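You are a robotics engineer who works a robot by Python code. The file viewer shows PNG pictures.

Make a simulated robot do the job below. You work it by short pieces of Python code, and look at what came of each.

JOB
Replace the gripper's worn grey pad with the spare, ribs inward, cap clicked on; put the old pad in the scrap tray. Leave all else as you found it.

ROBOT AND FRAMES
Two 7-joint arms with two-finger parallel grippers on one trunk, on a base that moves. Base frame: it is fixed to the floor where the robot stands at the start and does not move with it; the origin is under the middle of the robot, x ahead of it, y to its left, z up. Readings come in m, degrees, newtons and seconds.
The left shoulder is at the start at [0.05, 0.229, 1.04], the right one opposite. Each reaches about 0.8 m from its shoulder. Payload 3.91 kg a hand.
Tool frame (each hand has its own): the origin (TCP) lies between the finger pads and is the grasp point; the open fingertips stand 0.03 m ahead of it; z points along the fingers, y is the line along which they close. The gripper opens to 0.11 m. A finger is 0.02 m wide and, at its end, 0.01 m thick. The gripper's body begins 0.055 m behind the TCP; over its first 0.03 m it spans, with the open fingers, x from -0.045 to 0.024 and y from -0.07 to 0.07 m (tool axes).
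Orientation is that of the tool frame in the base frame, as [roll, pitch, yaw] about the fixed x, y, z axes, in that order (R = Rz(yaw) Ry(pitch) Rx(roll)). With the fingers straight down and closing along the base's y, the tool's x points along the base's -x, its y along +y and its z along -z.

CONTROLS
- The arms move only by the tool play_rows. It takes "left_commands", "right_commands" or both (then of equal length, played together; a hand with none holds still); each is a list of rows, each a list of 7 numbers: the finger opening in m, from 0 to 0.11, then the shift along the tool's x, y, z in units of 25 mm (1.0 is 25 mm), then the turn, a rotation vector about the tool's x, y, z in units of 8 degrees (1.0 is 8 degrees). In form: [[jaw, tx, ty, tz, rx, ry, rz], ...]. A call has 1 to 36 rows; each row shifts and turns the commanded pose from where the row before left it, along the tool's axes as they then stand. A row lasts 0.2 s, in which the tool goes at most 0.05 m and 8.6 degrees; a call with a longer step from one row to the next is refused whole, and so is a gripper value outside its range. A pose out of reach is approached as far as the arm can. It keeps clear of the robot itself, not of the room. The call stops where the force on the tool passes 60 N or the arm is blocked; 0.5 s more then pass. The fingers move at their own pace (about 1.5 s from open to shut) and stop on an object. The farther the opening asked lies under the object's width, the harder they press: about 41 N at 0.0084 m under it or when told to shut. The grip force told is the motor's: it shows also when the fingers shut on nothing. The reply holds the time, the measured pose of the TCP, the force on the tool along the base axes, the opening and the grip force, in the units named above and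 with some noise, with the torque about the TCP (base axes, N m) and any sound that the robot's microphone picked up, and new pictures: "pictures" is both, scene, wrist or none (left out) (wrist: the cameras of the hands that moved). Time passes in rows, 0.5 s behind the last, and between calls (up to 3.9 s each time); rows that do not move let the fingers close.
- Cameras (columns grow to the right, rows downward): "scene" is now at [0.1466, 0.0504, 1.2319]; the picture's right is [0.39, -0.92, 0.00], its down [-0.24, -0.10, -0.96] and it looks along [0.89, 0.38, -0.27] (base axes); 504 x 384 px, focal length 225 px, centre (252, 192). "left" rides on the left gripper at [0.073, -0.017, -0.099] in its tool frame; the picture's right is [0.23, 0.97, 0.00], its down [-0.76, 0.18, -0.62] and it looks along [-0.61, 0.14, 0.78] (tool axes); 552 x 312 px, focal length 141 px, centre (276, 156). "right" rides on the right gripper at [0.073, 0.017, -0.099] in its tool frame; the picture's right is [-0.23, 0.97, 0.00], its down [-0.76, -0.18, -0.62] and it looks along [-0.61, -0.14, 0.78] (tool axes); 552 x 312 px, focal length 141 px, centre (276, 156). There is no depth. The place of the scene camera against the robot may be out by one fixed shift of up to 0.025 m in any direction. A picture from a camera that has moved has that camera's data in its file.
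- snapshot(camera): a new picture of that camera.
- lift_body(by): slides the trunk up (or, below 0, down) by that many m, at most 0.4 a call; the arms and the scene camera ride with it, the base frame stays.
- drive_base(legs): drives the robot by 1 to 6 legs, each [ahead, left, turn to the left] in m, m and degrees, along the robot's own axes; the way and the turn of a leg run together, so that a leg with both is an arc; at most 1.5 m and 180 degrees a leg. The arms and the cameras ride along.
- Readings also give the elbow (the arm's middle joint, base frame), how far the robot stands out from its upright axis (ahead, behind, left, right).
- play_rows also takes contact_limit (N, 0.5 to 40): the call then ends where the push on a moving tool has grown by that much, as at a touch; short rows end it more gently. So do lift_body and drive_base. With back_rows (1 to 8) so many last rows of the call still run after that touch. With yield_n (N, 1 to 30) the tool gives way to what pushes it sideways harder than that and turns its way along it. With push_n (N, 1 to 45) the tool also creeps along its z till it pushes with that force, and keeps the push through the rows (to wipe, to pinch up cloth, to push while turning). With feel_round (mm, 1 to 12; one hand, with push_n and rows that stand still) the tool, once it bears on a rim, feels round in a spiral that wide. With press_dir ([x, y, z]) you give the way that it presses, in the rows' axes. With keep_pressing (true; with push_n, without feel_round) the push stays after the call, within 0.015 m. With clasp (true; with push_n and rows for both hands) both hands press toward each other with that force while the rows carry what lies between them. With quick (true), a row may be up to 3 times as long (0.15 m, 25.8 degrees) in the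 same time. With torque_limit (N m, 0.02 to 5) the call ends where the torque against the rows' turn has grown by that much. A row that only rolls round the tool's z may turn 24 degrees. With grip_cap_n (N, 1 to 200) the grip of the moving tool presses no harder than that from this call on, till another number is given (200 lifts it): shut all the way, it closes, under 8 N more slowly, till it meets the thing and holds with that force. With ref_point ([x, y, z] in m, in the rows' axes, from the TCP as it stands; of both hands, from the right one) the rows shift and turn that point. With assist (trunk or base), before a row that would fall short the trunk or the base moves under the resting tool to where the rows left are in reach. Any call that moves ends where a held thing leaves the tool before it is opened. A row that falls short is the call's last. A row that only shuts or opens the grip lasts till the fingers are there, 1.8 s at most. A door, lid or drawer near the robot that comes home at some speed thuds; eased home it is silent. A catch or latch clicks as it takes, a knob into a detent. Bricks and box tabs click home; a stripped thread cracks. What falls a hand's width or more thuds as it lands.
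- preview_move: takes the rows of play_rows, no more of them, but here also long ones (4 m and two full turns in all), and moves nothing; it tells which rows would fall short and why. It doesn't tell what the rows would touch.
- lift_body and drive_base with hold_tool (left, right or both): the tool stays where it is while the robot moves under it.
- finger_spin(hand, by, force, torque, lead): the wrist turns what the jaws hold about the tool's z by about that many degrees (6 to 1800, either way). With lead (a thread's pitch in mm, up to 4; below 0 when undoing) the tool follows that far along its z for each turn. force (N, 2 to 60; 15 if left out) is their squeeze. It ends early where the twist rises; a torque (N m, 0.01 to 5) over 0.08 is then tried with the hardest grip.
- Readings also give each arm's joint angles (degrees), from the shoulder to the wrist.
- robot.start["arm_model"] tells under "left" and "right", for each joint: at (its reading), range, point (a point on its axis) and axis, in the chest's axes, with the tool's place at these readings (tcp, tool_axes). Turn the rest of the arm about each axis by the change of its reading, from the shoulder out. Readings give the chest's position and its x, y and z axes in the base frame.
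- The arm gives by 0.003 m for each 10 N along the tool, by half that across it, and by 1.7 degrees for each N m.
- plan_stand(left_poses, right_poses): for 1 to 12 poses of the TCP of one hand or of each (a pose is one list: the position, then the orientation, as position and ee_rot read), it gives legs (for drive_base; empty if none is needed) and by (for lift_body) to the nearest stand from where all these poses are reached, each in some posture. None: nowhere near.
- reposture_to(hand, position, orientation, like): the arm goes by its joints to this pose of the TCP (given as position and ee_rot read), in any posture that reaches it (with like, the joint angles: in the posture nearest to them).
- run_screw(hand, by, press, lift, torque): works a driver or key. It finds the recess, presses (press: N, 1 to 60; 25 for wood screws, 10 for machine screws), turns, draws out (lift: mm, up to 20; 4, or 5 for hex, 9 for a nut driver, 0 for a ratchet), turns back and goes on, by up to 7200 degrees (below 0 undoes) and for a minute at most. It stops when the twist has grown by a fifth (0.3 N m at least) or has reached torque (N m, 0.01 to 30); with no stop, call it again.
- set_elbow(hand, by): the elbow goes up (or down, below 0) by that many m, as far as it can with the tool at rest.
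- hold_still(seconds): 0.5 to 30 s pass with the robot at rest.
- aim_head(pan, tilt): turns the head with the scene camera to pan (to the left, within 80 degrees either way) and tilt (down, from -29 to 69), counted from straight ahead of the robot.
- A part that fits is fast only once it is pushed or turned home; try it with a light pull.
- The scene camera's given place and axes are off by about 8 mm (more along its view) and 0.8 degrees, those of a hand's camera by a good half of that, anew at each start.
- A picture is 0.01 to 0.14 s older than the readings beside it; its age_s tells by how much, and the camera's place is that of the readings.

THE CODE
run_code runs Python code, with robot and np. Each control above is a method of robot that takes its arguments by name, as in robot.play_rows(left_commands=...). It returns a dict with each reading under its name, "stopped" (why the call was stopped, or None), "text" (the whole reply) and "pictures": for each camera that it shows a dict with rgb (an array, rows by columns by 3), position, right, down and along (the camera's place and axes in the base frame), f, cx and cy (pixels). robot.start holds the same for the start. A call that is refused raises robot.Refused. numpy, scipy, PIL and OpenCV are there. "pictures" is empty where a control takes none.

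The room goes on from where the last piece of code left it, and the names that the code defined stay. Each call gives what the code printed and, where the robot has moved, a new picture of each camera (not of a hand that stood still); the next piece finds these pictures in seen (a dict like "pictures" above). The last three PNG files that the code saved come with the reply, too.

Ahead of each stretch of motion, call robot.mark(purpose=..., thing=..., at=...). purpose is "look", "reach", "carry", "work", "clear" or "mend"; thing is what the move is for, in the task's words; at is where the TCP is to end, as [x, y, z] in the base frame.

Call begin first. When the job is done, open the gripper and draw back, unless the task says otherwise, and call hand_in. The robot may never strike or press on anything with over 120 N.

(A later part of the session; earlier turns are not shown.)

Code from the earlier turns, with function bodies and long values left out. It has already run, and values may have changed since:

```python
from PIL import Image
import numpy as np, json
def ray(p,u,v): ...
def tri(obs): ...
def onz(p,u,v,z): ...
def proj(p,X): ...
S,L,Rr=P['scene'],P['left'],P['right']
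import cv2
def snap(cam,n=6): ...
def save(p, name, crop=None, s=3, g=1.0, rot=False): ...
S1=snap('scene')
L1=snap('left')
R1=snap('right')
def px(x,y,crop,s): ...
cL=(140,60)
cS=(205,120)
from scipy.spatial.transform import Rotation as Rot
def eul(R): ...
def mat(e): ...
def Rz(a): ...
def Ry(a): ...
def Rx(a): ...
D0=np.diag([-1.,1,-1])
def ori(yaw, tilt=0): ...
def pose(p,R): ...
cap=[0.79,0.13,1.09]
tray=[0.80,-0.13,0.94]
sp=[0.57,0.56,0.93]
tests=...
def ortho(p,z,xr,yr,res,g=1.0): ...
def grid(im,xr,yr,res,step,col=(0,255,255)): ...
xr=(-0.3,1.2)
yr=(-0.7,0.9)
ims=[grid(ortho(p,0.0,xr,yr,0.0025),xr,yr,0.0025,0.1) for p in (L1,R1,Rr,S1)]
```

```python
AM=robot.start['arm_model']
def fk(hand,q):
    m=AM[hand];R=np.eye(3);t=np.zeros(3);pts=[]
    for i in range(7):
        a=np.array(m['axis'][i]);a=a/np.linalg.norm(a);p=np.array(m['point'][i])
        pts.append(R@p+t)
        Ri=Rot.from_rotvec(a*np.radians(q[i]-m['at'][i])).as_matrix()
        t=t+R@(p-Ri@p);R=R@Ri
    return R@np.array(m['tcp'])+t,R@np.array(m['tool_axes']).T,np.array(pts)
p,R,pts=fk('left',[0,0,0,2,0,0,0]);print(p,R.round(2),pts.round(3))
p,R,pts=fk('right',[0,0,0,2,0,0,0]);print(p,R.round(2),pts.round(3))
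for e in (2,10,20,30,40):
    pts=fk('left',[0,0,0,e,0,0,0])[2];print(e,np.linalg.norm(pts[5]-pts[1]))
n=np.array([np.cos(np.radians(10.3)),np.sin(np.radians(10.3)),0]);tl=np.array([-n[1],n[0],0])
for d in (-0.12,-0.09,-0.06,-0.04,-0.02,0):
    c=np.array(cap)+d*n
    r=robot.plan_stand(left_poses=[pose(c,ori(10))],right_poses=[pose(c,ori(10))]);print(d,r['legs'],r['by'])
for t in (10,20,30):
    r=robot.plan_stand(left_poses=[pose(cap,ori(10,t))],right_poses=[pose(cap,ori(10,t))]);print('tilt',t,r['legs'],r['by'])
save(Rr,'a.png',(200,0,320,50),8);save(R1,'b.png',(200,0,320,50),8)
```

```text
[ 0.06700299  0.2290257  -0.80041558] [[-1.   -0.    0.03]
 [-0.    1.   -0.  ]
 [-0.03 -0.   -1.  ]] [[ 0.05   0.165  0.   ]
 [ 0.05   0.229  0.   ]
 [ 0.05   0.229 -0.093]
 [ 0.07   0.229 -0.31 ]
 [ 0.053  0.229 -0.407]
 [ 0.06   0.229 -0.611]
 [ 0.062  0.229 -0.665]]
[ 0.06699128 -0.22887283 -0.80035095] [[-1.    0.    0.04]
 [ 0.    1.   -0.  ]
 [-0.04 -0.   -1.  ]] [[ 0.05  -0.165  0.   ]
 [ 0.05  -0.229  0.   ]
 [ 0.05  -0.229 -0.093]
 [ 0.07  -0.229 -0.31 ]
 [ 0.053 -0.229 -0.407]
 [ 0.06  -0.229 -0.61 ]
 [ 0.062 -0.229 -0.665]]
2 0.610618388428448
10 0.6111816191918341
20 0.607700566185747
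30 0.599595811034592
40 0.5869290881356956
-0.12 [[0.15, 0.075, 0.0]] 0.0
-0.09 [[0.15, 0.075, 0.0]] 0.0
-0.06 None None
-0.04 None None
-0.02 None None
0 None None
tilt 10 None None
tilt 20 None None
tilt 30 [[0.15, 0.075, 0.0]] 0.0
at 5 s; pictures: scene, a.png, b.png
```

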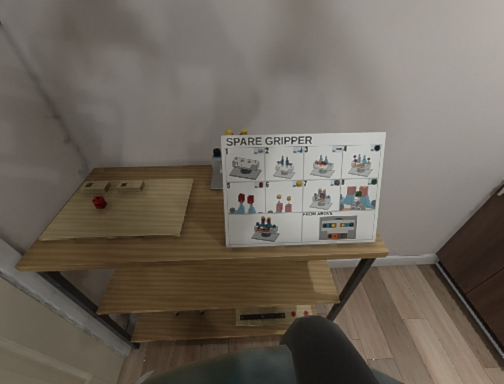

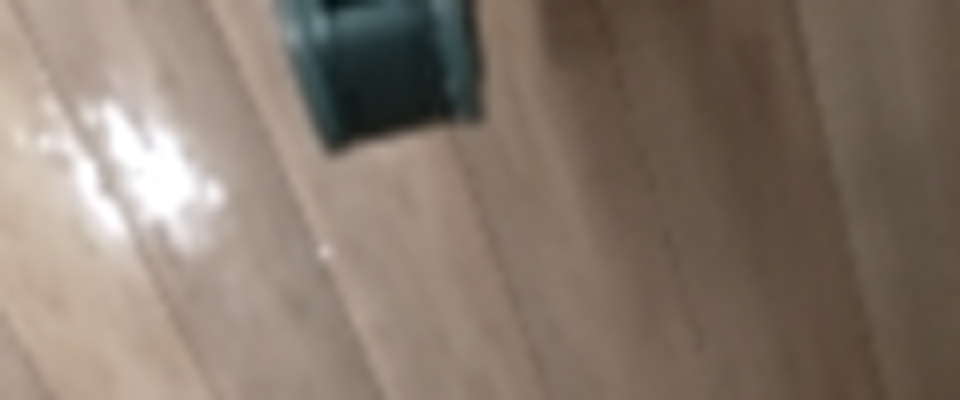

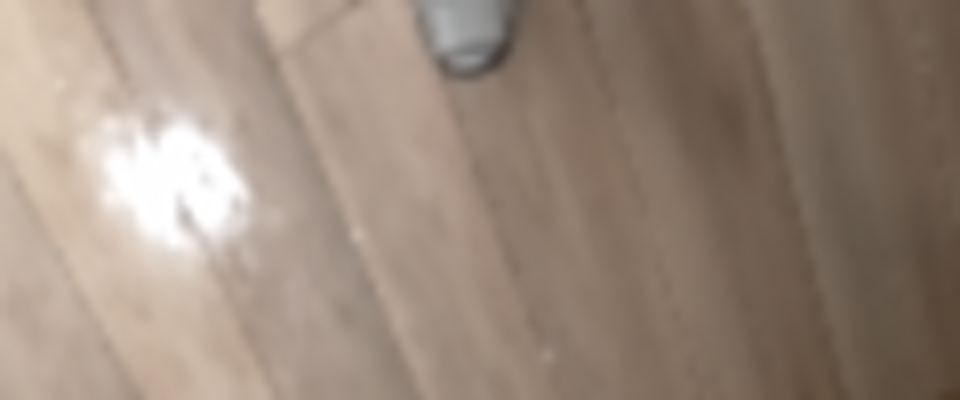

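```python
from scipy.optimize import least_squares
TH=10.3
def T(nn,tt,z): return nn*n+tt*tl+np.array([0,0,z])
def toT(p): return np.array([np.dot(p,n),np.dot(p,tl),p[2]]).round(4)
def rod(a,t):
    K=np.array([[0,-a[2],a[1]],[a[2],0,-a[0]],[-a[1],a[0],0]]);return np.eye(3)+np.sin(t)*K+(1-np.cos(t))*K@K
_m=AM['left'];_ax=np.array(_m['axis']);_ax/=np.linalg.norm(_ax,axis=1)[:,None];_pt=np.array(_m['point']);_at=np.array(_m['at']);_rg=np.array(_m['range'])
def fkl(q):
    R=np.eye(3);t=np.zeros(3);pts=[]
    for i in range(7):
        pts.append(R@_pt[i]+t);Ri=rod(_ax[i],np.radians(q[i]-_at[i]));t=t+R@(_pt[i]-Ri@_pt[i]);R=R@Ri
    return R@np.array(_m['tcp'])+t,R@np.array(_m['tool_axes']).T,np.array(pts)
def elbows(base,h,z,tcp):
    Rb=Rz(h);sh=base+Rb@np.array([0.05,0.229,0])+[0,0,z];w=tcp+[0,0,0.19]
    d=np.linalg.norm(w-sh);a,b=0.3106,0.3007
    if d>0.605: return None
    u=(w-sh)/d;x=(a*a-b*b+d*d)/(2*d);rr=np.sqrt(a*a-x*x)
    up=np.array([0,0,1.])-u*u[2];up/=np.linalg.norm(up);lf=np.cross(up,u)
    out=[]
    for s in range(-90,121,5):
        e=sh+u*x+rr*(up*np.cos(np.radians(s))+lf*np.sin(np.radians(s)))
        v=Rb.T@(e-sh)/a
        q2=180-np.degrees(np.arcsin(v[1]));q1=-np.degrees(np.arctan2(v[0],v[2]))
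        ps=np.array([toT(e+(w-e)*k) for k in np.linspace(0,1,20)]+[toT(sh+(e-sh)*k) for k in np.linspace(0,1,20)])
        cl=np.min(np.sqrt((ps[:,0]-0.644)**2+(ps[:,2]-1.137)**2+np.clip(ps[:,1]-0.05,0,9)**2))
        q6=np.degrees(np.arccos(-(w-e)[2]/b))
        out.append((s,q1,q2,q6,cl))
    return d,np.array(out)
tg=dict(post=T(.80,-.01,1.08),posthi=T(.80,-.01,1.16),tray=T(.77,-.25,.93),spare=T(.661,.451,.92),rest=T(.73,.24,.91))
for h in (-30,-40,-50,-60):
  for tt in (-0.12,-0.06,0.0):
    s=f'h{h} t{tt}: '
    for k,p in tg.items():
        o=elbows(T(0.145,tt,0),h,1.275,p)
        if o is None: s+=k+' X | ';continue
        d,o=o;ok=o[(o[:,1]>-62)&(o[:,2]<143)&(o[:,3]<112)]
        s+=f'{k} d{d:.2f} '+(f'sw{ok[:,0].min():.0f}..{ok[:,0].max():.0f} cl{ok[:,4].max():.3f}' if len(ok) else 'noflip')+f'({o[:,4].max():.3f}) | '
    print(s)
r=robot.preview_move(left_commands=[[0.11,0,0,2,0,0,0]]);print({k:v for k,v in r.items() if k!='pictures'})
```

```text
h-30 t-0.12: post d0.47 sw20..75 cl0.202(0.203) | posthi d0.48 sw25..85 cl0.262(0.263) | tray d0.54 noflip(0.091) | spare d0.57 sw-20..120 cl0.315(0.315) | rest d0.49 sw-10..120 cl0.205(0.205) | 
h-30 t-0.06: post d0.48 sw25..65 cl0.202(0.203) | posthi d0.48 sw30..80 cl0.261(0.263) | tray d0.57 noflip(0.078) | spare d0.52 sw-30..120 cl0.339(0.339) | rest d0.46 sw-10..120 cl0.211(0.211) | 
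h-30 t0.0: post d0.49 sw35..55 cl0.201(0.202) | posthi d0.50 sw40..70 cl0.259(0.262) | tray X | spare d0.48 sw-30..120 cl0.354(0.354) | rest d0.45 sw-5..120 cl0.212(0.212) | 
h-40 t-0.12: post d0.45 sw5..115 cl0.204(0.204) | posthi d0.45 sw20..105 cl0.263(0.264) | tray d0.50 noflip(0.102) | spare d0.58 sw-65..120 cl0.284(0.284) | rest d0.49 sw-25..120 cl0.200(0.200) | 
h-40 t-0.06: post d0.45 sw15..80 cl0.204(0.204) | posthi d0.46 sw20..95 cl0.263(0.264) | tray d0.54 noflip(0.096) | spare d0.53 sw-40..120 cl0.314(0.314) | rest d0.46 sw-25..120 cl0.209(0.209) | 
h-40 t0.0: post d0.46 sw20..75 cl0.204(0.204) | posthi d0.47 sw25..85 cl0.263(0.264) | tray d0.57 noflip(0.083) | spare d0.49 sw-40..110 cl0.327(0.327) | rest d0.44 sw-20..120 cl0.212(0.212) | 
h-50 t-0.12: post d0.43 sw-10..120 cl0.205(0.205) | posthi d0.44 sw15..110 cl0.264(0.264) | tray d0.47 noflip(0.108) | spare d0.60 sw-90..120 cl0.239(0.239) | rest d0.50 sw-40..105 cl0.191(0.191) | 
h-50 t-0.06: post d0.43 sw0..120 cl0.205(0.205) | posthi d0.44 sw15..110 cl0.264(0.264) | tray d0.50 noflip(0.105) | spare d0.55 sw-90..80 cl0.292(0.292) | rest d0.46 sw-35..105 cl0.205(0.205) | 
h-50 t0.0: post d0.44 sw10..115 cl0.205(0.205) | posthi d0.45 sw20..105 cl0.264(0.264) | tray d0.54 noflip(0.099) | spare d0.51 sw-50..65 cl0.308(0.308) | rest d0.44 sw-30..110 cl0.211(0.211) | 
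h-60 t-0.12: post d0.43 sw-55..120 cl0.205(0.205) | posthi d0.44 sw10..110 cl0.264(0.264) | tray d0.45 sw-5..120 cl0.111(0.111) | spare X | rest d0.51 sw-50..65 cl0.178(0.178) | 
h-60 t-0.06: post d0.42 sw-20..120 cl0.205(0.205) | posthi d0.43 sw15..110 cl0.264(0.264) | tray d0.48 noflip(0.110) | spare d0.58 sw-90..45 cl0.261(0.264) | rest d0.48 sw-45..65 cl0.197(0.198) | 
h-60 t0.0: post d0.42 sw-5..120 cl0.205(0.205) | posthi d0.43 sw15..110 cl0.264(0.264) | tray d0.51 noflip(0.107) | spare d0.53 sw-90..35 cl0.288(0.293) | rest d0.45 sw-40..75 cl0.209(0.209) | 
{'stopped': None, 'text': 'every row is in reach', 'every row is in reach': ''}
at 5 s; pictures: scene
```

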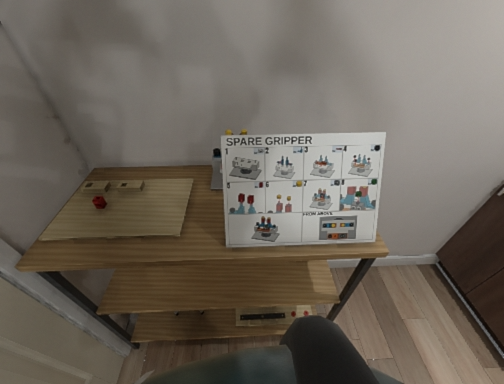

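```python
def swivel(pts):
    sh,e,w=pts[1],pts[3],pts[5];u=(w-sh)/np.linalg.norm(w-sh)
    up=np.array([0,0,1.])-u*u[2];up/=np.linalg.norm(up);lf=np.cross(up,u)
    return np.degrees(np.arctan2((e-sh)@lf,(e-sh)@up))
def ik(p,R,sw,q0,chest,h):
    pc=Rz(h).T@(p-chest);Rc=Rz(h).T@R
    def f(q):
        a,B,pts=fkl(q)
        return np.r_[(a-pc)*10,Rot.from_matrix(B.T@Rc).as_rotvec(),np.radians(swivel(pts)-sw)]
    s=least_squares(f,q0);return s.x,s.cost
np.set_printoptions(suppress=True,precision=4,linewidth=160)
h=-35;chest=T(0.145,-0.06,1.275)
yaws=dict(post=-80,posthi=-80,tray=-80,spare=-10,rest=-80)
for q0 in ([140,30,-90,70,-50,-100,0],[140,30,-90,70,50,100,0],[140,30,-90,70,130,-100,0]):
  print('---')
  for k,p in tg.items():
    for sw in (-20,0,20,45):
        q,c=ik(p,ori(yaws[k]),sw,q0,chest,h)
        print(k,sw,q.round(0),round(c,5),np.min(np.minimum(q-_rg[:,0],_rg[:,1]-q)).round(0))
```

```text
---
post -20 [ 131.   14. -218.   89.   28.   47.   80.] 0.0 -71.0
post 0 [-41. 155. -26.  89.  -0.  44.  99.] 0.0 -8.0
post 20 [-35. 142. -15.  89. 152. -47. -62.] 0.0 5.0
post 45 [-32. 125.   1.  89. 125. -59. -45.] 0.0 22.0
posthi -20 [ 139.   10. -222.   87.  204.  -58.  -97.] 0.0 -75.0
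posthi 0 [ 148.   21. -210.   87.  180.  -55.  -81.] 0.0 -63.0
posthi 20 [-26. 146. -18.  87. 156. -58. -64.] 0.0 1.0
posthi 45 [  77.   33.  -21.  188.    5. -194.  -53.] 5.56422 -79.0
tray -20 [ 101.   -1. -199.   58.  207.  -47.  -67.] 0.0 -52.0
tray 0 [ 102.    9. -182.   58.   -0. -316. -234.] 0.0 -201.0
tray 20 [ 101.   18. -164.   58.  -27. -313. -220.] 0.0 -198.0
tray 45 [  95.   29. -139.   58.  -56. -305. -209.] 0.0 -190.0
spare -20 [ 156.   83.  -84.  306. -153. -314.   97.] 0.0 -199.0
spare 0 [ 215.   80. -126.  306. -180. -316.  109.] 0.0 -201.0
spare 20 [ 245.   74. -137.  306.  -27. -407.  -58.] 0.0 -292.0
spare 45 [  77.  120. -126.   69. -241. -410.  -39.] 0.0 -295.0
rest -20 [ -58. -231. -405.   90. -316. -333.   33.] 0.0 -258.0
rest 0 [ 126.   65.  -34.  285.    0. -389. -115.] 0.0 -274.0
rest 20 [ 147.   75.  -37.  285.  -35. -393.  -92.] 0.0 -278.0
rest 45 [ 223.   83.  -93.  285.  113. -315. -256.] 0.0 -200.0
---
post -20 [ 131.   14. -218.   89.  208.  313. -100.] 0.0 -198.0
post 0 [ 139.   25. -206.   89.  180.  316.  -81.] 0.0 -201.0
post 20 [ 145.   38. -195.   89.  152.  313.  -62.] 0.0 -198.0
post 45 [ 148.   55. -179.   89.  125.  301.  -45.] 0.0 -186.0
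posthi -20 [ 139.   10. -222.   87.  204.  302.  -97.] 0.0 -187.0
posthi 0 [ 148.   21. -210.   87.  180.  305.  -81.] 0.0 -190.0
posthi 20 [ 154.   34. -198.   87.  156.  302.  -64.] 0.0 -187.0
posthi 45 [ 158.   50. -182.   87.  131.  292.  -49.] 0.0 -177.0
tray -20 [ 101.   -1. -199.   58.  207.  313.  -67.] 0.0 -198.0
tray 0 [ 102.    9. -182.   58.   -0.  404. -234.] 0.0 -289.0
tray 20 [ 101.   18. -164.   58.  -27.  407. -220.] 0.0 -292.0
tray 45 [  95.   28. -139.   58.  124.  305.  -29.] 0.0 -190.0
spare -20 [-22. 105. -87.  69.  30. 400.  91.] 0.0 -285.0
spare 0 [  20.  106. -111.   69.   -0.  397.  109.] 0.0 -282.0
spare 20 [  51.  112. -123.   69.  -31.  400.  127.] 0.0 -285.0
spare 45 [  77.  120. -126.   69.  119.  310.  -39.] 0.0 -195.0
rest -20 [ 122.   51. -225.   90.   44.  387.   33.] 0.0 -272.0
rest 0 [-221.   61.  135.   90.   -0.  382.   65.] 0.0 -267.0
rest 20 [-16. 110. -53.  90. 136. 333. -82.] 0.0 -218.0
rest 45 [ 42. 104. -91.  90. 105. 317. -66.] 0.0 -202.0
---
post -20 [ 131.   14. -218.   89.  208.  -47. -100.] 0.0 -71.0
post 0 [ 139.   25. -206.   89.  180.  -44.  -81.] 0.0 -59.0
post 20 [ 145.   38. -195.   89.  152.  -47.  -62.] 0.0 -48.0
post 45 [ 148.   55. -179.   89.  125.  -59.  -45.] 0.0 -32.0
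posthi -20 [ 139.   10. -222.   87.  204.  -58.  -97.] 0.0 -75.0
posthi 0 [ 148.   21. -210.   87.  180.  -55.  -81.] 0.0 -63.0
posthi 20 [ 154.   34. -198.   87.  156.  -58.  -64.] 0.0 -51.0
posthi 45 [ 158.   50. -182.   87.  131.  -68.  -49.] 0.0 -35.0
tray -20 [ 101.   -1. -199.   58.  207.  -47.  -67.] 0.0 -52.0
tray 0 [ 102.    9. -182.   58.  180.  -44.  -54.] 0.0 -35.0
tray 20 [ 101.   18. -164.   58.  153.  -47.  -40.] 0.0 -17.0
tray 45 [  95.   28. -139.   58.  124.  -55.  -29.] 0.0 8.0
spare -20 [ 336.   97. -265.  306.  207.   46.   97.] 0.0 -166.0
spare 0 [ 395.  100. -306.  306.  180.   44.  109.] 0.0 -225.0
spare 20 [ 245.   74. -137.  306.  153.   46.  122.] 0.0 -162.0
spare 45 [ 268.   66. -136.  306.  124.   54.  133.] 0.0 -162.0
rest -20 [ 292.  125. -218.  285.  215.   33.   43.] 0.0 -141.0
rest 0 [ 306.  115. -214.  285.  180.   29.   65.] 0.0 -141.0
rest 20 [ 327.  105. -217.  285.  145.   33.   88.] 0.0 -157.0
rest 45 [ 403.   97. -273.  285.  293.  -45.  -76.] 0.0 -233.0
at 5 s; pictures: none, as the robot has not moved
```

```python
for z in (1.275,1.23,1.19):
 for h in (-50,-57,-64,-72):
  for tt in (-0.10,-0.05,0.0,0.05):
    s=f'z{z} h{h} t{tt}: ';good=True
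    for k,p in dict(tg,trayhi=T(.77,-.25,1.15)).items():
        o=elbows(T(0.145,tt,0),h,z,p)
        if o is None: good=False;continue
        d,o=o;ok=o[(o[:,1]>-62)&(o[:,2]<143)&(o[:,3]<112)]
        if not len(ok): good=False;continue
        s+=f'{k} d{d:.2f} sw{ok[:,0].min():.0f}..{ok[:,0].max():.0f} cl{ok[:,4].min():.3f}-{ok[:,4].max():.3f} | '
    if good: print(s)
```

```text
z1.275 h-64 t-0.05: post d0.42 sw-35..120 cl0.086-0.205 | posthi d0.43 sw15..110 cl0.156-0.264 | tray d0.47 sw5..45 cl0.106-0.111 | spare d0.59 sw-90..30 cl0.135-0.250 | rest d0.48 sw-50..55 cl0.116-0.195 | trayhi d0.45 sw20..95 cl0.152-0.239 | 
z1.275 h-72 t0.0: post d0.42 sw-55..120 cl0.090-0.205 | posthi d0.43 sw20..110 cl0.159-0.264 | tray d0.48 sw0..120 cl0.008-0.110 | spare d0.57 sw-90..0 cl0.127-0.243 | rest d0.47 sw-55..35 cl0.111-0.195 | trayhi d0.46 sw15..105 cl0.122-0.239 | 
z1.23 h-50 t-0.1: post d0.43 sw5..115 cl0.089-0.202 | posthi d0.45 sw25..105 cl0.155-0.259 | tray d0.47 sw15..40 cl0.102-0.104 | spare d0.58 sw-90..120 cl0.117-0.263 | rest d0.47 sw-45..110 cl0.111-0.198 | trayhi d0.47 sw35..90 cl0.142-0.239 | 
z1.23 h-57 t-0.1: post d0.43 sw-5..115 cl0.082-0.203 | posthi d0.44 sw30..105 cl0.150-0.258 | tray d0.45 sw5..60 cl0.100-0.107 | spare d0.60 sw-90..120 cl0.132-0.236 | rest d0.48 sw-55..70 cl0.094-0.191 | trayhi d0.45 sw30..95 cl0.127-0.239 | 
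z1.23 h-57 t-0.05: post d0.43 sw5..115 cl0.097-0.203 | posthi d0.44 sw25..105 cl0.161-0.260 | tray d0.48 sw10..45 cl0.101-0.105 | spare d0.55 sw-90..45 cl0.106-0.266 | rest d0.45 sw-50..75 cl0.109-0.203 | trayhi d0.48 sw30..90 cl0.141-0.239 | 
z1.23 h-64 t-0.05: post d0.42 sw-5..115 cl0.089-0.203 | posthi d0.44 sw35..105 cl0.155-0.257 | tray d0.46 sw0..65 cl0.098-0.107 | spare d0.58 sw-90..25 cl0.113-0.240 | rest d0.47 sw-55..45 cl0.099-0.192 | trayhi d0.46 sw25..100 cl0.112-0.239 | 
z1.23 h-64 t0.0: post d0.42 sw5..115 cl0.104-0.203 | posthi d0.44 sw30..105 cl0.166-0.260 | tray d0.48 sw5..50 cl0.098-0.105 | spare d0.53 sw-90..20 cl0.101-0.261 | rest d0.44 sw-55..55 cl0.104-0.205 | trayhi d0.48 sw25..95 cl0.127-0.239 | 
z1.23 h-72 t-0.05: post d0.43 sw-65..115 cl0.080-0.203 | posthi d0.44 sw-75..105 cl0.149-0.243 | tray d0.45 sw-20..120 cl0.006-0.108 | spare d0.60 sw-90..-10 cl0.144-0.189 | rest d0.49 sw-65..25 cl0.081-0.174 | trayhi d0.45 sw25..105 cl0.097-0.239 | 
z1.23 h-72 t0.0: post d0.42 sw-25..115 cl0.094-0.203 | posthi d0.44 sw40..105 cl0.159-0.255 | tray d0.47 sw-15..120 cl0.008-0.107 | spare d0.56 sw-90..0 cl0.107-0.230 | rest d0.46 sw-60..30 cl0.093-0.191 | trayhi d0.47 sw20..105 cl0.099-0.239 | 
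z1.23 h-72 t0.05: post d0.43 sw-5..115 cl0.109-0.203 | posthi d0.44 sw30..105 cl0.170-0.260 | tray d0.49 sw-5..55 cl0.092-0.104 | spare d0.52 sw-90..0 cl0.101-0.251 | rest d0.43 sw-55..35 cl0.105-0.203 | trayhi d0.49 sw20..100 cl0.115-0.239 | 
z1.19 h-50 t-0.1: post d0.44 sw15..110 cl0.091-0.197 | posthi d0.46 sw30..100 cl0.154-0.250 | tray d0.46 sw20..55 cl0.094-0.099 | spare d0.57 sw-90..120 cl0.105-0.260 | rest d0.46 sw-50..120 cl0.093-0.200 | trayhi d0.48 sw35..95 cl0.107-0.235 | 
z1.19 h-50 t-0.05: post d0.44 sw20..110 cl0.106-0.197 | posthi d0.46 sw30..100 cl0.164-0.251 | tray d0.49 sw25..40 cl0.095-0.096 | spare d0.53 sw-70..60 cl0.120-0.275 | rest d0.43 sw-50..120 cl0.099-0.208 | trayhi d0.51 sw40..85 cl0.131-0.220 | 
z1.19 h-57 t-0.1: post d0.43 sw15..110 cl0.085-0.197 | posthi d0.46 sw35..100 cl0.149-0.247 | tray d0.44 sw10..70 cl0.082-0.102 | spare d0.59 sw-90..75 cl0.116-0.237 | rest d0.47 sw-60..65 cl0.079-0.190 | trayhi d0.46 sw35..100 cl0.092-0.236 | 
z1.19 h-57 t-0.05: post d0.43 sw15..110 cl0.100-0.198 | posthi d0.45 sw35..100 cl0.159-0.249 | tray d0.47 sw15..60 cl0.094-0.100 | spare d0.55 sw-90..35 cl0.094-0.254 | rest d0.44 sw-55..70 cl0.091-0.203 | trayhi d0.49 sw35..95 cl0.106-0.228 | 
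z1.19 h-57 t0.0: post d0.44 sw20..110 cl0.114-0.198 | posthi d0.46 sw30..100 cl0.168-0.252 | tray d0.50 sw20..45 cl0.095-0.097 | spare d0.50 sw-75..30 cl0.111-0.266 | rest d0.42 sw-50..85 cl0.103-0.211 | trayhi d0.51 sw35..90 cl0.118-0.220 | 
z1.19 h-64 t-0.05: post d0.43 sw20..110 cl0.092-0.197 | posthi d0.45 sw45..100 cl0.154-0.242 | tray d0.45 sw5..75 cl0.068-0.102 | spare d0.57 sw-90..20 cl0.100-0.229 | rest d0.46 sw-60..40 cl0.083-0.188 | trayhi d0.47 sw30..100 cl0.091-0.237 | 
z1.19 h-64 t0.0: post d0.43 sw15..110 cl0.107-0.199 | posthi d0.45 sw35..100 cl0.162-0.249 | tray d0.48 sw5..65 cl0.090-0.100 | spare d0.53 sw-90..15 cl0.090-0.246 | rest d0.43 sw-60..45 cl0.085-0.202 | trayhi d0.49 sw30..100 cl0.093-0.229 | 
z1.19 h-64 t0.05: post d0.43 sw15..110 cl0.121-0.199 | posthi d0.46 sw35..100 cl0.172-0.248 | tray d0.51 sw10..45 cl0.090-0.096 | spare d0.49 sw-90..10 cl0.092-0.258 | rest d0.40 sw-55..60 cl0.095-0.211 | trayhi d0.52 sw30..90 cl0.117-0.221 | 
z1.19 h-72 t-0.05: post d0.43 sw-70..110 cl0.082-0.195 | posthi d0.45 sw-80..100 cl0.148-0.216 | tray d0.44 sw-10..120 cl0.008-0.103 | spare d0.60 sw-90..-5 cl0.125-0.186 | rest d0.48 sw-70..20 cl0.068-0.167 | trayhi d0.46 sw30..100 cl0.091-0.237 | 
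z1.19 h-72 t0.0: post d0.43 sw25..110 cl0.097-0.196 | posthi d0.45 sw55..100 cl0.158-0.232 | tray d0.46 sw-5..120 cl0.007-0.102 | spare d0.55 sw-90..-5 cl0.094-0.213 | rest d0.45 sw-65..25 cl0.077-0.185 | trayhi d0.48 sw25..100 cl0.092-0.237 | 
z1.19 h-72 t0.05: post d0.43 sw15..110 cl0.112-0.199 | posthi d0.45 sw40..100 cl0.165-0.245 | tray d0.49 sw-5..70 cl0.076-0.099 | spare d0.51 sw-90..0 cl0.090-0.239 | rest d0.42 sw-60..30 cl0.085-0.199 | trayhi d0.50 sw25..100 cl0.094-0.232 |
at 5 s; pictures: none, as the robot has not moved
```

```python
def leg_to(cur,goal):
    th=np.radians(goal[2]-cur[2]);d=(Rz(cur[2]).T@np.array([goal[0]-cur[0],goal[1]-cur[1],0]))[:2]
    V=np.array([[np.sin(th),-(1-np.cos(th))],[1-np.cos(th),np.sin(th)]])/th if abs(th)>1e-6 else np.eye(2)
    a=np.linalg.solve(V,d);return [float(a[0]),float(a[1]),float(np.degrees(th))]
g=T(0.145,-0.05,0);leg=leg_to([0,0,0],[g[0],g[1],-57]);print(leg)
robot.mark(purpose="reach", thing="cap over the worn grey pad", at=[0.682,-0.238,1.43])
r=robot.drive_base(legs=[leg]);print(r['text'])
r=robot.aim_head(pan=68,tilt=27);print(r['text'])
S2=snap('scene');L2=snap('left')
save(S2,'a.png',None,3);save(L2,'b.png',(180,20,552,220),4,0.8)
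```

```text
[0.1504625998930679, 0.05409392240851401, -57.00000000000001]
time: 7.9
left_position: [0.6797, -0.2412, 1.4317]
left_ee_rot: [-180.0, 0.0, 122.6]
left_force: [-0.1, 0.2, 1.1]
left_wrist_torque: [0.02, -0.01, -0.01]
left_width: 0.1098
left_gripper_force: 0.0
left_joint angles: [-31.8, 146.7, 49.2, 58.3, 130.4, -112.4, 15.7]
left_elbow: [0.5877, 0.0144, 1.494]
right_position: [0.3027, -0.4105, 1.4385]
right_ee_rot: [-180.0, 0.0, 122.5]
right_force: [-0.8, 0.3, 0.6]
right_wrist_torque: [0.02, -0.01, -0.01]
right_width: 0.11
right_gripper_force: 0.1
right_joint angles: [135.5, 17.5, -91.5, 69.1, -51.3, 115.3, -120.0]
right_elbow: [0.0393, -0.4069, 1.4863]
trunk travel left (down, up): [-0.494, 0.009]
robot x, y, heading: [0.1529, -0.0235, -57.6]
stands out: [0.513, 0.295, 0.458, 0.366]
chest position: [0.1506, -0.0237, 1.2745]
chest axes: [[0.5384, -0.8427, 0.0002], [0.8427, 0.5384, -0.0001], [0.0, 0.0002, 1.0]]
head pan, tilt: [8.0, 42.1]
time: 9.6
left_position: [0.6798, -0.2417, 1.4317]
left_ee_rot: [-180.0, 0.0, 122.6]
left_force: [0.4, 0.5, 0.0]
left_wrist_torque: [0.0, -0.03, 0.04]
left_width: 0.1098
left_gripper_force: 0.0
left_joint angles: [-31.8, 146.7, 49.2, 58.3, 130.4, -112.4, 15.7]
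left_elbow: [0.5877, 0.0144, 1.494]
right_position: [0.3027, -0.4109, 1.4384]
right_ee_rot: [-180.0, 0.0, 122.5]
right_force: [0.2, 0.3, 0.4]
right_wrist_torque: [-0.02, 0.0, 0.0]
right_width: 0.11
right_gripper_force: 0.0
right_joint angles: [135.5, 17.5, -91.5, 69.1, -51.3, 115.3, -120.0]
right_elbow: [0.0371, -0.4107, 1.4889]
trunk travel left (down, up): [-0.494, 0.009]
robot x, y, heading: [0.153, -0.0236, -57.6]
stands out: [0.514, 0.295, 0.458, 0.366]
chest position: [0.1507, -0.024, 1.2745]
chest axes: [[0.5381, -0.8429, 0.0], [0.8429, 0.5381, 0.0], [0.0, 0.0, 1.0]]
head pan, tilt: [68.0, 27.0]
at 10 s; pictures: scene, right, left, a.png, b.png
```

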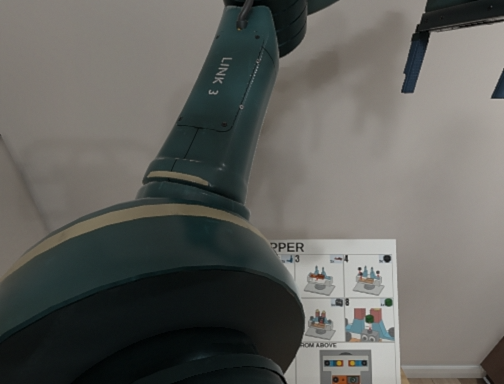

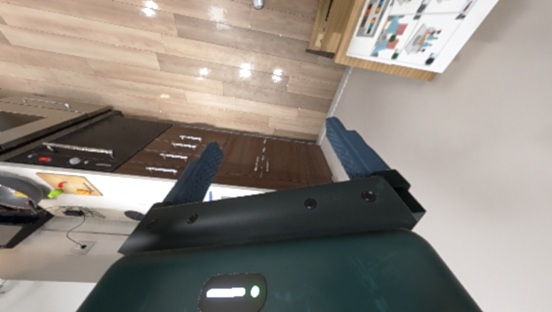

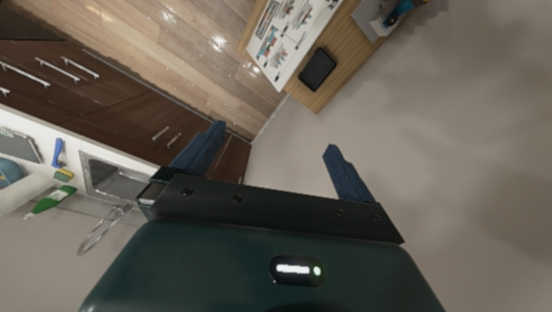

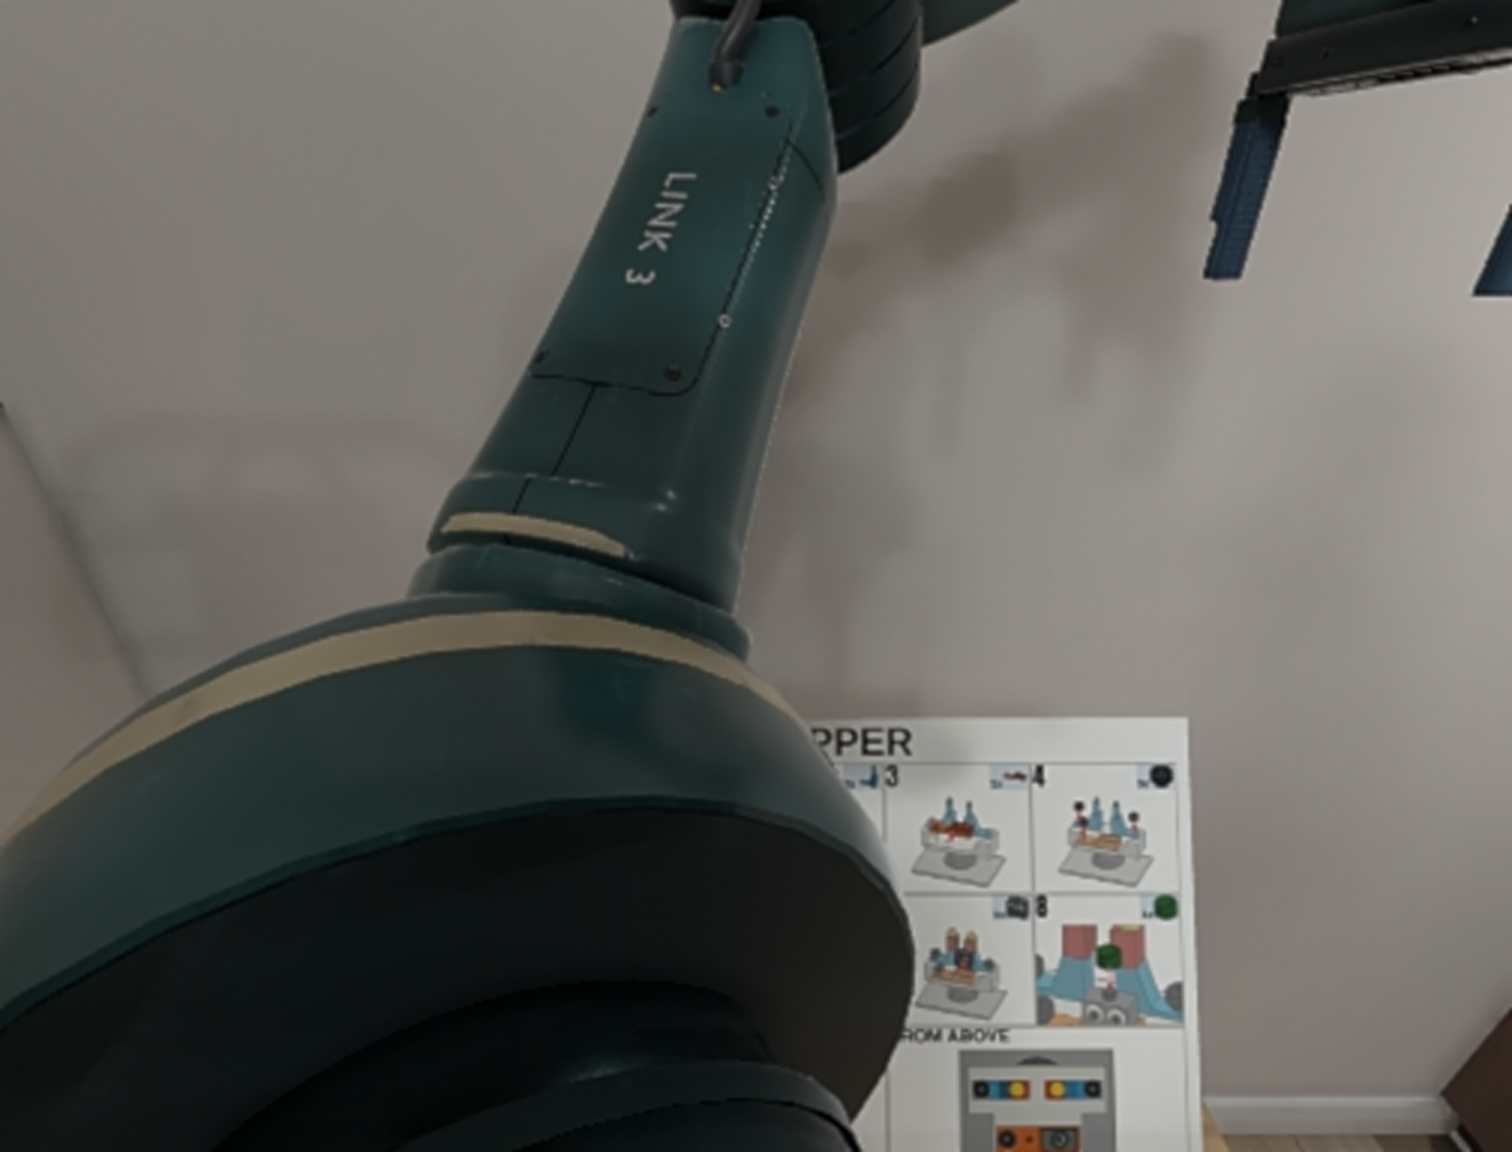

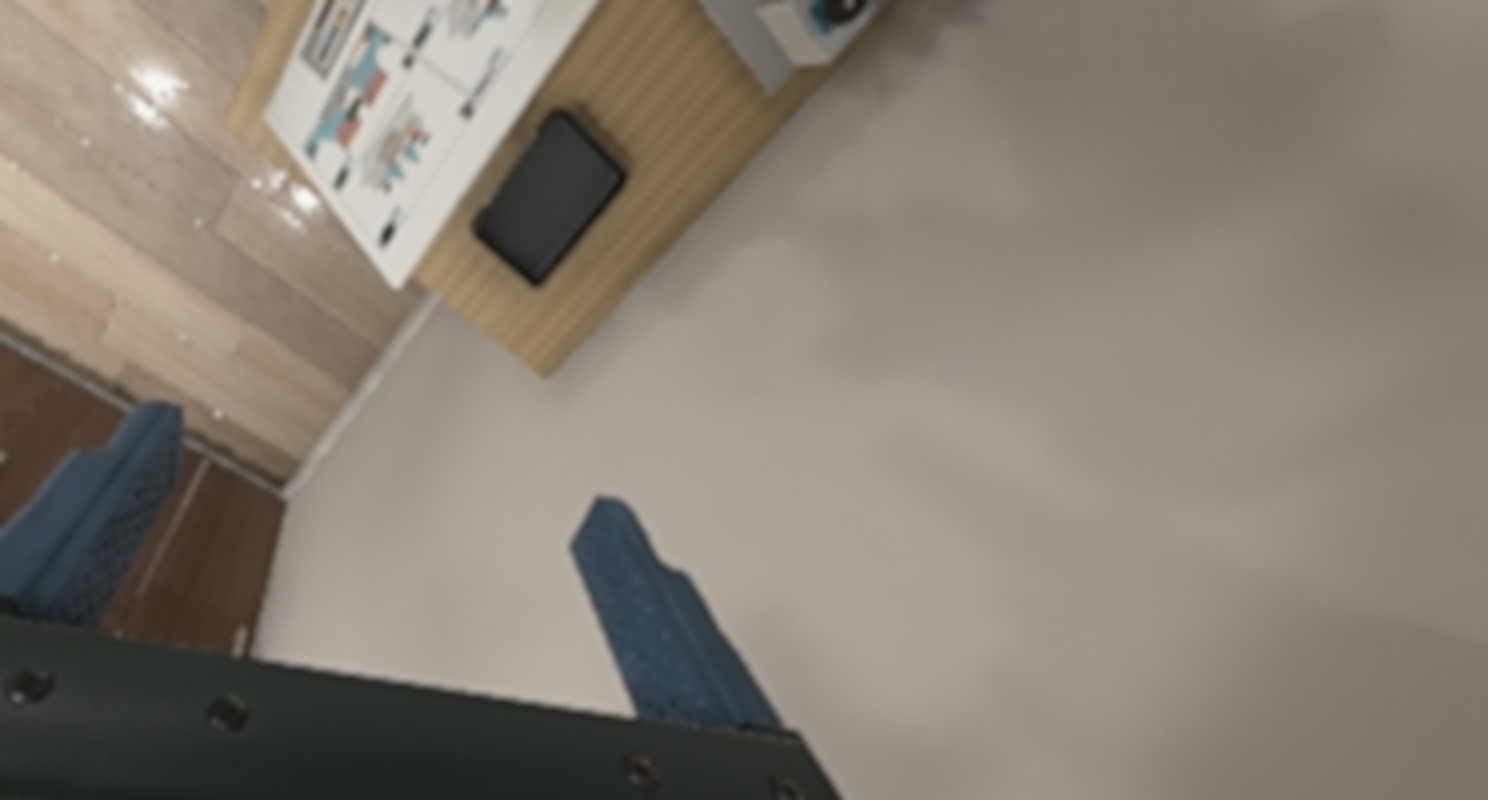

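```python
from scipy.spatial.transform import Slerp
from scipy.interpolate import CubicSpline
ST={'r':r}
def cur():
    r=ST['r'];return np.array(r['left_position']),mat(r['left_ee_rot'])
def rows_from(p0,R0,ps,Rs,js):
    rows=[];p,R=np.array(p0),R0
    for q,Q,j in zip(ps,Rs,js):
        rows.append([float(j)]+[float(x) for x in R.T@(q-p)/0.025]+[float(x) for x in np.degrees(Rot.from_matrix(R.T@Q).as_rotvec())/8]);p,R=q,Q
    return rows
def path(p0,R0,way,R1,j0,j1,step=0.03,rad=0.04,nmin=3,rot_span=(0,1),jaw_span=(0,0.8)):
    W=[np.array(p0,float)]+[np.array(w,float) for w in way];pts=[W[0]]
    for i in range(1,len(W)-1):
        a,b,c=W[i-1],W[i],W[i+1];la,lc=np.linalg.norm(a-b),np.linalg.norm(c-b)
        A=b+(a-b)/la*min(rad,la/2);C=b+(c-b)/lc*min(rad,lc/2)
        pts+=[(1-t)**2*A+2*t*(1-t)*b+t*t*C for t in np.linspace(0,1,15)]
    pts.append(W[-1]);pts=np.array(pts);s=np.r_[0,np.cumsum(np.linalg.norm(np.diff(pts,axis=0),axis=1))]
    ang=np.degrees(np.linalg.norm(Rot.from_matrix(R0.T@R1).as_rotvec()))
    N=int(min(36,max(nmin,np.ceil(s[-1]/step)+2,np.ceil(ang/7/(rot_span[1]-rot_span[0]))+2)))
    v=np.minimum(1,np.minimum(np.arange(1,N+1),np.arange(N,0,-1))/3);u=np.cumsum(v)/v.sum()
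    ps=np.stack([np.interp(u*s[-1],s,pts[:,k]) for k in range(3)],1)
    sl=Slerp([0,1],Rot.from_matrix([R0,R1]));Rs=sl(np.clip((u-rot_span[0])/(rot_span[1]-rot_span[0]),0,1)).as_matrix()
    js=np.where(u>=jaw_span[0],j1,j0)
    return rows_from(p0,R0,ps,Rs,js)
def rep(r):
    print('t',r['time'],'stop',r['stopped'],'T',toT(np.array(r['left_position'])),'p',r['left_position'],'rot',r['left_ee_rot'],'F',r['left_force'],'M',r['left_wrist_torque'],'w',r['left_width'],'gf',r['left_gripper_force'],'q',r['left_joint angles'],'elbT',toT(np.array(r['left_elbow'])),'chest',r['chest position'])
    known=set(robot.start.keys())
    ex={k:v for k,v in r.items() if k not in known}
    if ex: print('   extra',ex)
def play(rows,**kw):
    r=robot.play_rows(left_commands=rows,**kw);ST['r']=r;rep(r);return r
def mark(purpose,thing,at): robot.mark(purpose=purpose,thing=thing,at=[float(round(x,4)) for x in at])
for x,y in [(560,108),(628,176),(538,288),(472,228)]:
    print('tray',toT(onz(L2,*px(x,y,(180,20),4),0.885)))
print('table BR',toT(onz(L2,*px(545,378,(180,20),4),0.87)))
print('board TR',toT(tri([(L2,*px(397,290,(180,20),4)),(L1,74.5,116),(S2,395.5,239)])[0]))
YP=TH-90
p0,R0=cur();goal=T(0.795,-0.015,1.21)
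rows=path(p0,R0,[goal],ori(YP),0.11,0.06)
pv=robot.preview_move(left_commands=rows);print(len(rows),pv['text'])
if 'every row' in pv['text']:
    mark('reach','cap over the worn grey pad',goal);play(rows)
    L3=snap('left',8);save(L3,'a.png',(170,0,400,200),6,0.8)
```

```text
tray [ 0.7146 -0.2139  0.885 ]
tray [ 0.8058 -0.2123  0.885 ]
tray [ 0.8078 -0.3347  0.885 ]
tray [ 0.7128 -0.3326  0.885 ]
table BR [ 0.8932 -0.4038  0.87  ]
board TR [ 0.649  -0.3727  1.1303]
17 every row is in reach
t 13.4 stop None T [ 0.7952 -0.0149  1.2088] p [0.7851, 0.1275, 1.2088] rot [-179.8, 0.1, 100.5] F [-0.3, -0.6, 0.5] M [0.04, -0.02, 0.01] w 0.0596 gf 0.0 q [50.0, 123.2, -51.3, 96.1, 111.1, -91.2, -41.7] elbT [0.5813 0.1949 1.3842] chest [0.1507, -0.024, 1.2749]
   extra {"left joints allow a turn about the tool's z of": [130.0, -240.0]}
at 13 s; pictures: scene, left, a.png
```

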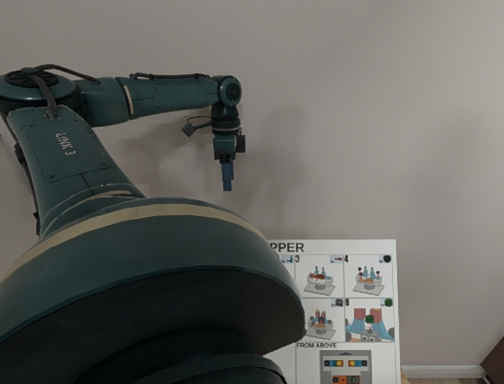

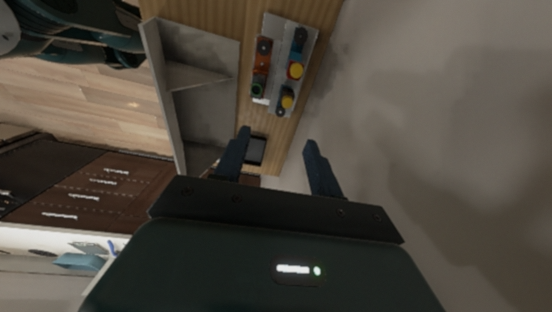

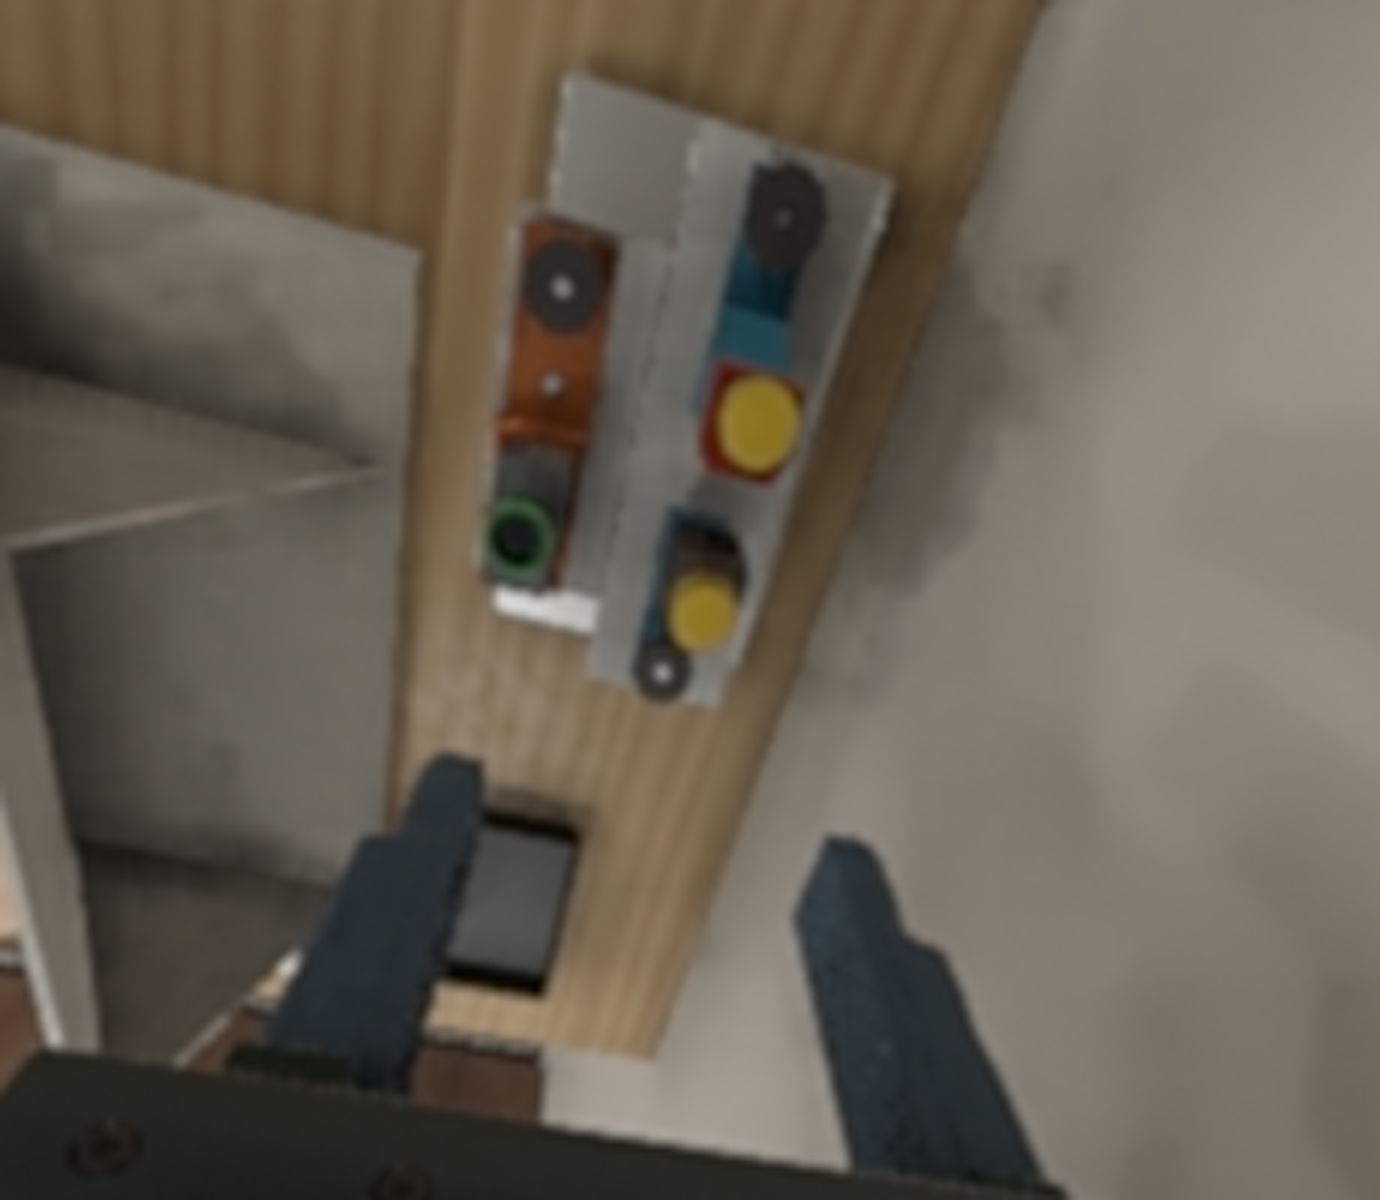

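```python
def orthoT(p,z,nr,tr,res,g=1.0):
    ns=np.arange(nr[1],nr[0],-res);ts=np.arange(tr[1],tr[0],-res)
    A,B=np.meshgrid(ns,ts,indexing='ij');Pt=A[...,None]*n+B[...,None]*tl+np.array([0,0,z])
    uv=proj(p,Pt).astype(np.float32)
    im=cv2.remap(np.asarray(p['rgb']).astype(np.float32),uv[...,0]-OFF,uv[...,1]-OFF,cv2.INTER_CUBIC)
    return (255*(np.clip(im,0,255)/255)**g).astype(np.uint8)
OFF=0.0
c3=(170,0)
print('capL',toT(tri([(L1,*px(611,640,cL,7)),(L3,*px(759,425,c3,6))])[0]),tri([(L1,*px(611,640,cL,7)),(L3,*px(759,425,c3,6))])[1])
print('capL',toT(tri([(S1,*px(188,88,cS,8)),(L3,*px(759,425,c3,6))])[0]))
print('capR',toT(tri([(S1,*px(313,88,cS,8)),(L3,*px(703,615,c3,6))])[0]))
for z in (1.06,1.07,1.08): print(toT(onz(L3,*px(703,616,c3,6),z)),toT(onz(L3,*px(759,425,c3,6),z)))
nr=(0.68,0.88);tr=(-0.12,0.16)
Image.fromarray(grid(orthoT(L3,0.96,nr,tr,0.0002,0.8),nr,tr,0.0002,0.02)).save('a.png')
a=[robot.snapshot(camera='left') for i in range(4)]
for x in a: print(x.keys(),x['pictures']['left']['position'],x['pictures']['left']['along'])
print(np.std([x['pictures']['left']['rgb'].astype(float) for x in a],0).mean())
p0,R0=cur();q=ST['r']['pictures'].get('left',L3)
print(R0.T@(q['position']-p0),R0.T@q['right'],R0.T@q['down'],R0.T@q['along'])
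S3=snap('scene');save(S3,'b.png',(170,60,270,200),8,0.7)
```

```text
capL [0.82   0.0339 1.0344] [0.0043, 0.0043]
capL [0.8121 0.0374 1.0718]
capR [ 0.8118 -0.0109  1.0709]
[ 0.8138 -0.0164  1.06  ] [0.8144 0.0325 1.06  ]
[ 0.8124 -0.0134  1.07  ] [0.8129 0.0335 1.07  ]
[ 0.8109 -0.0105  1.08  ] [0.8114 0.0345 1.08  ]
dict_keys(['stopped', 'text', 'taken', 'pictures']) [0.7554 0.1948 1.3082] [ 0.2489 -0.5722 -0.7814]
dict_keys(['stopped', 'text', 'taken', 'pictures']) [0.7554 0.1948 1.3082] [ 0.2489 -0.5722 -0.7814]
dict_keys(['stopped', 'text', 'taken', 'pictures']) [0.7554 0.1948 1.3082] [ 0.2489 -0.5722 -0.7814]
dict_keys(['stopped', 'text', 'taken', 'pictures']) [0.7554 0.1948 1.3082] [ 0.2489 -0.5722 -0.7814]
4.028116014509407
[ 0.0714 -0.0173 -0.0995] [ 0.2286  0.9735 -0.0009] [-0.7614  0.1783 -0.6233] [-0.6066  0.1432  0.782 ]
at 13 s; pictures: a.png, b.png
```

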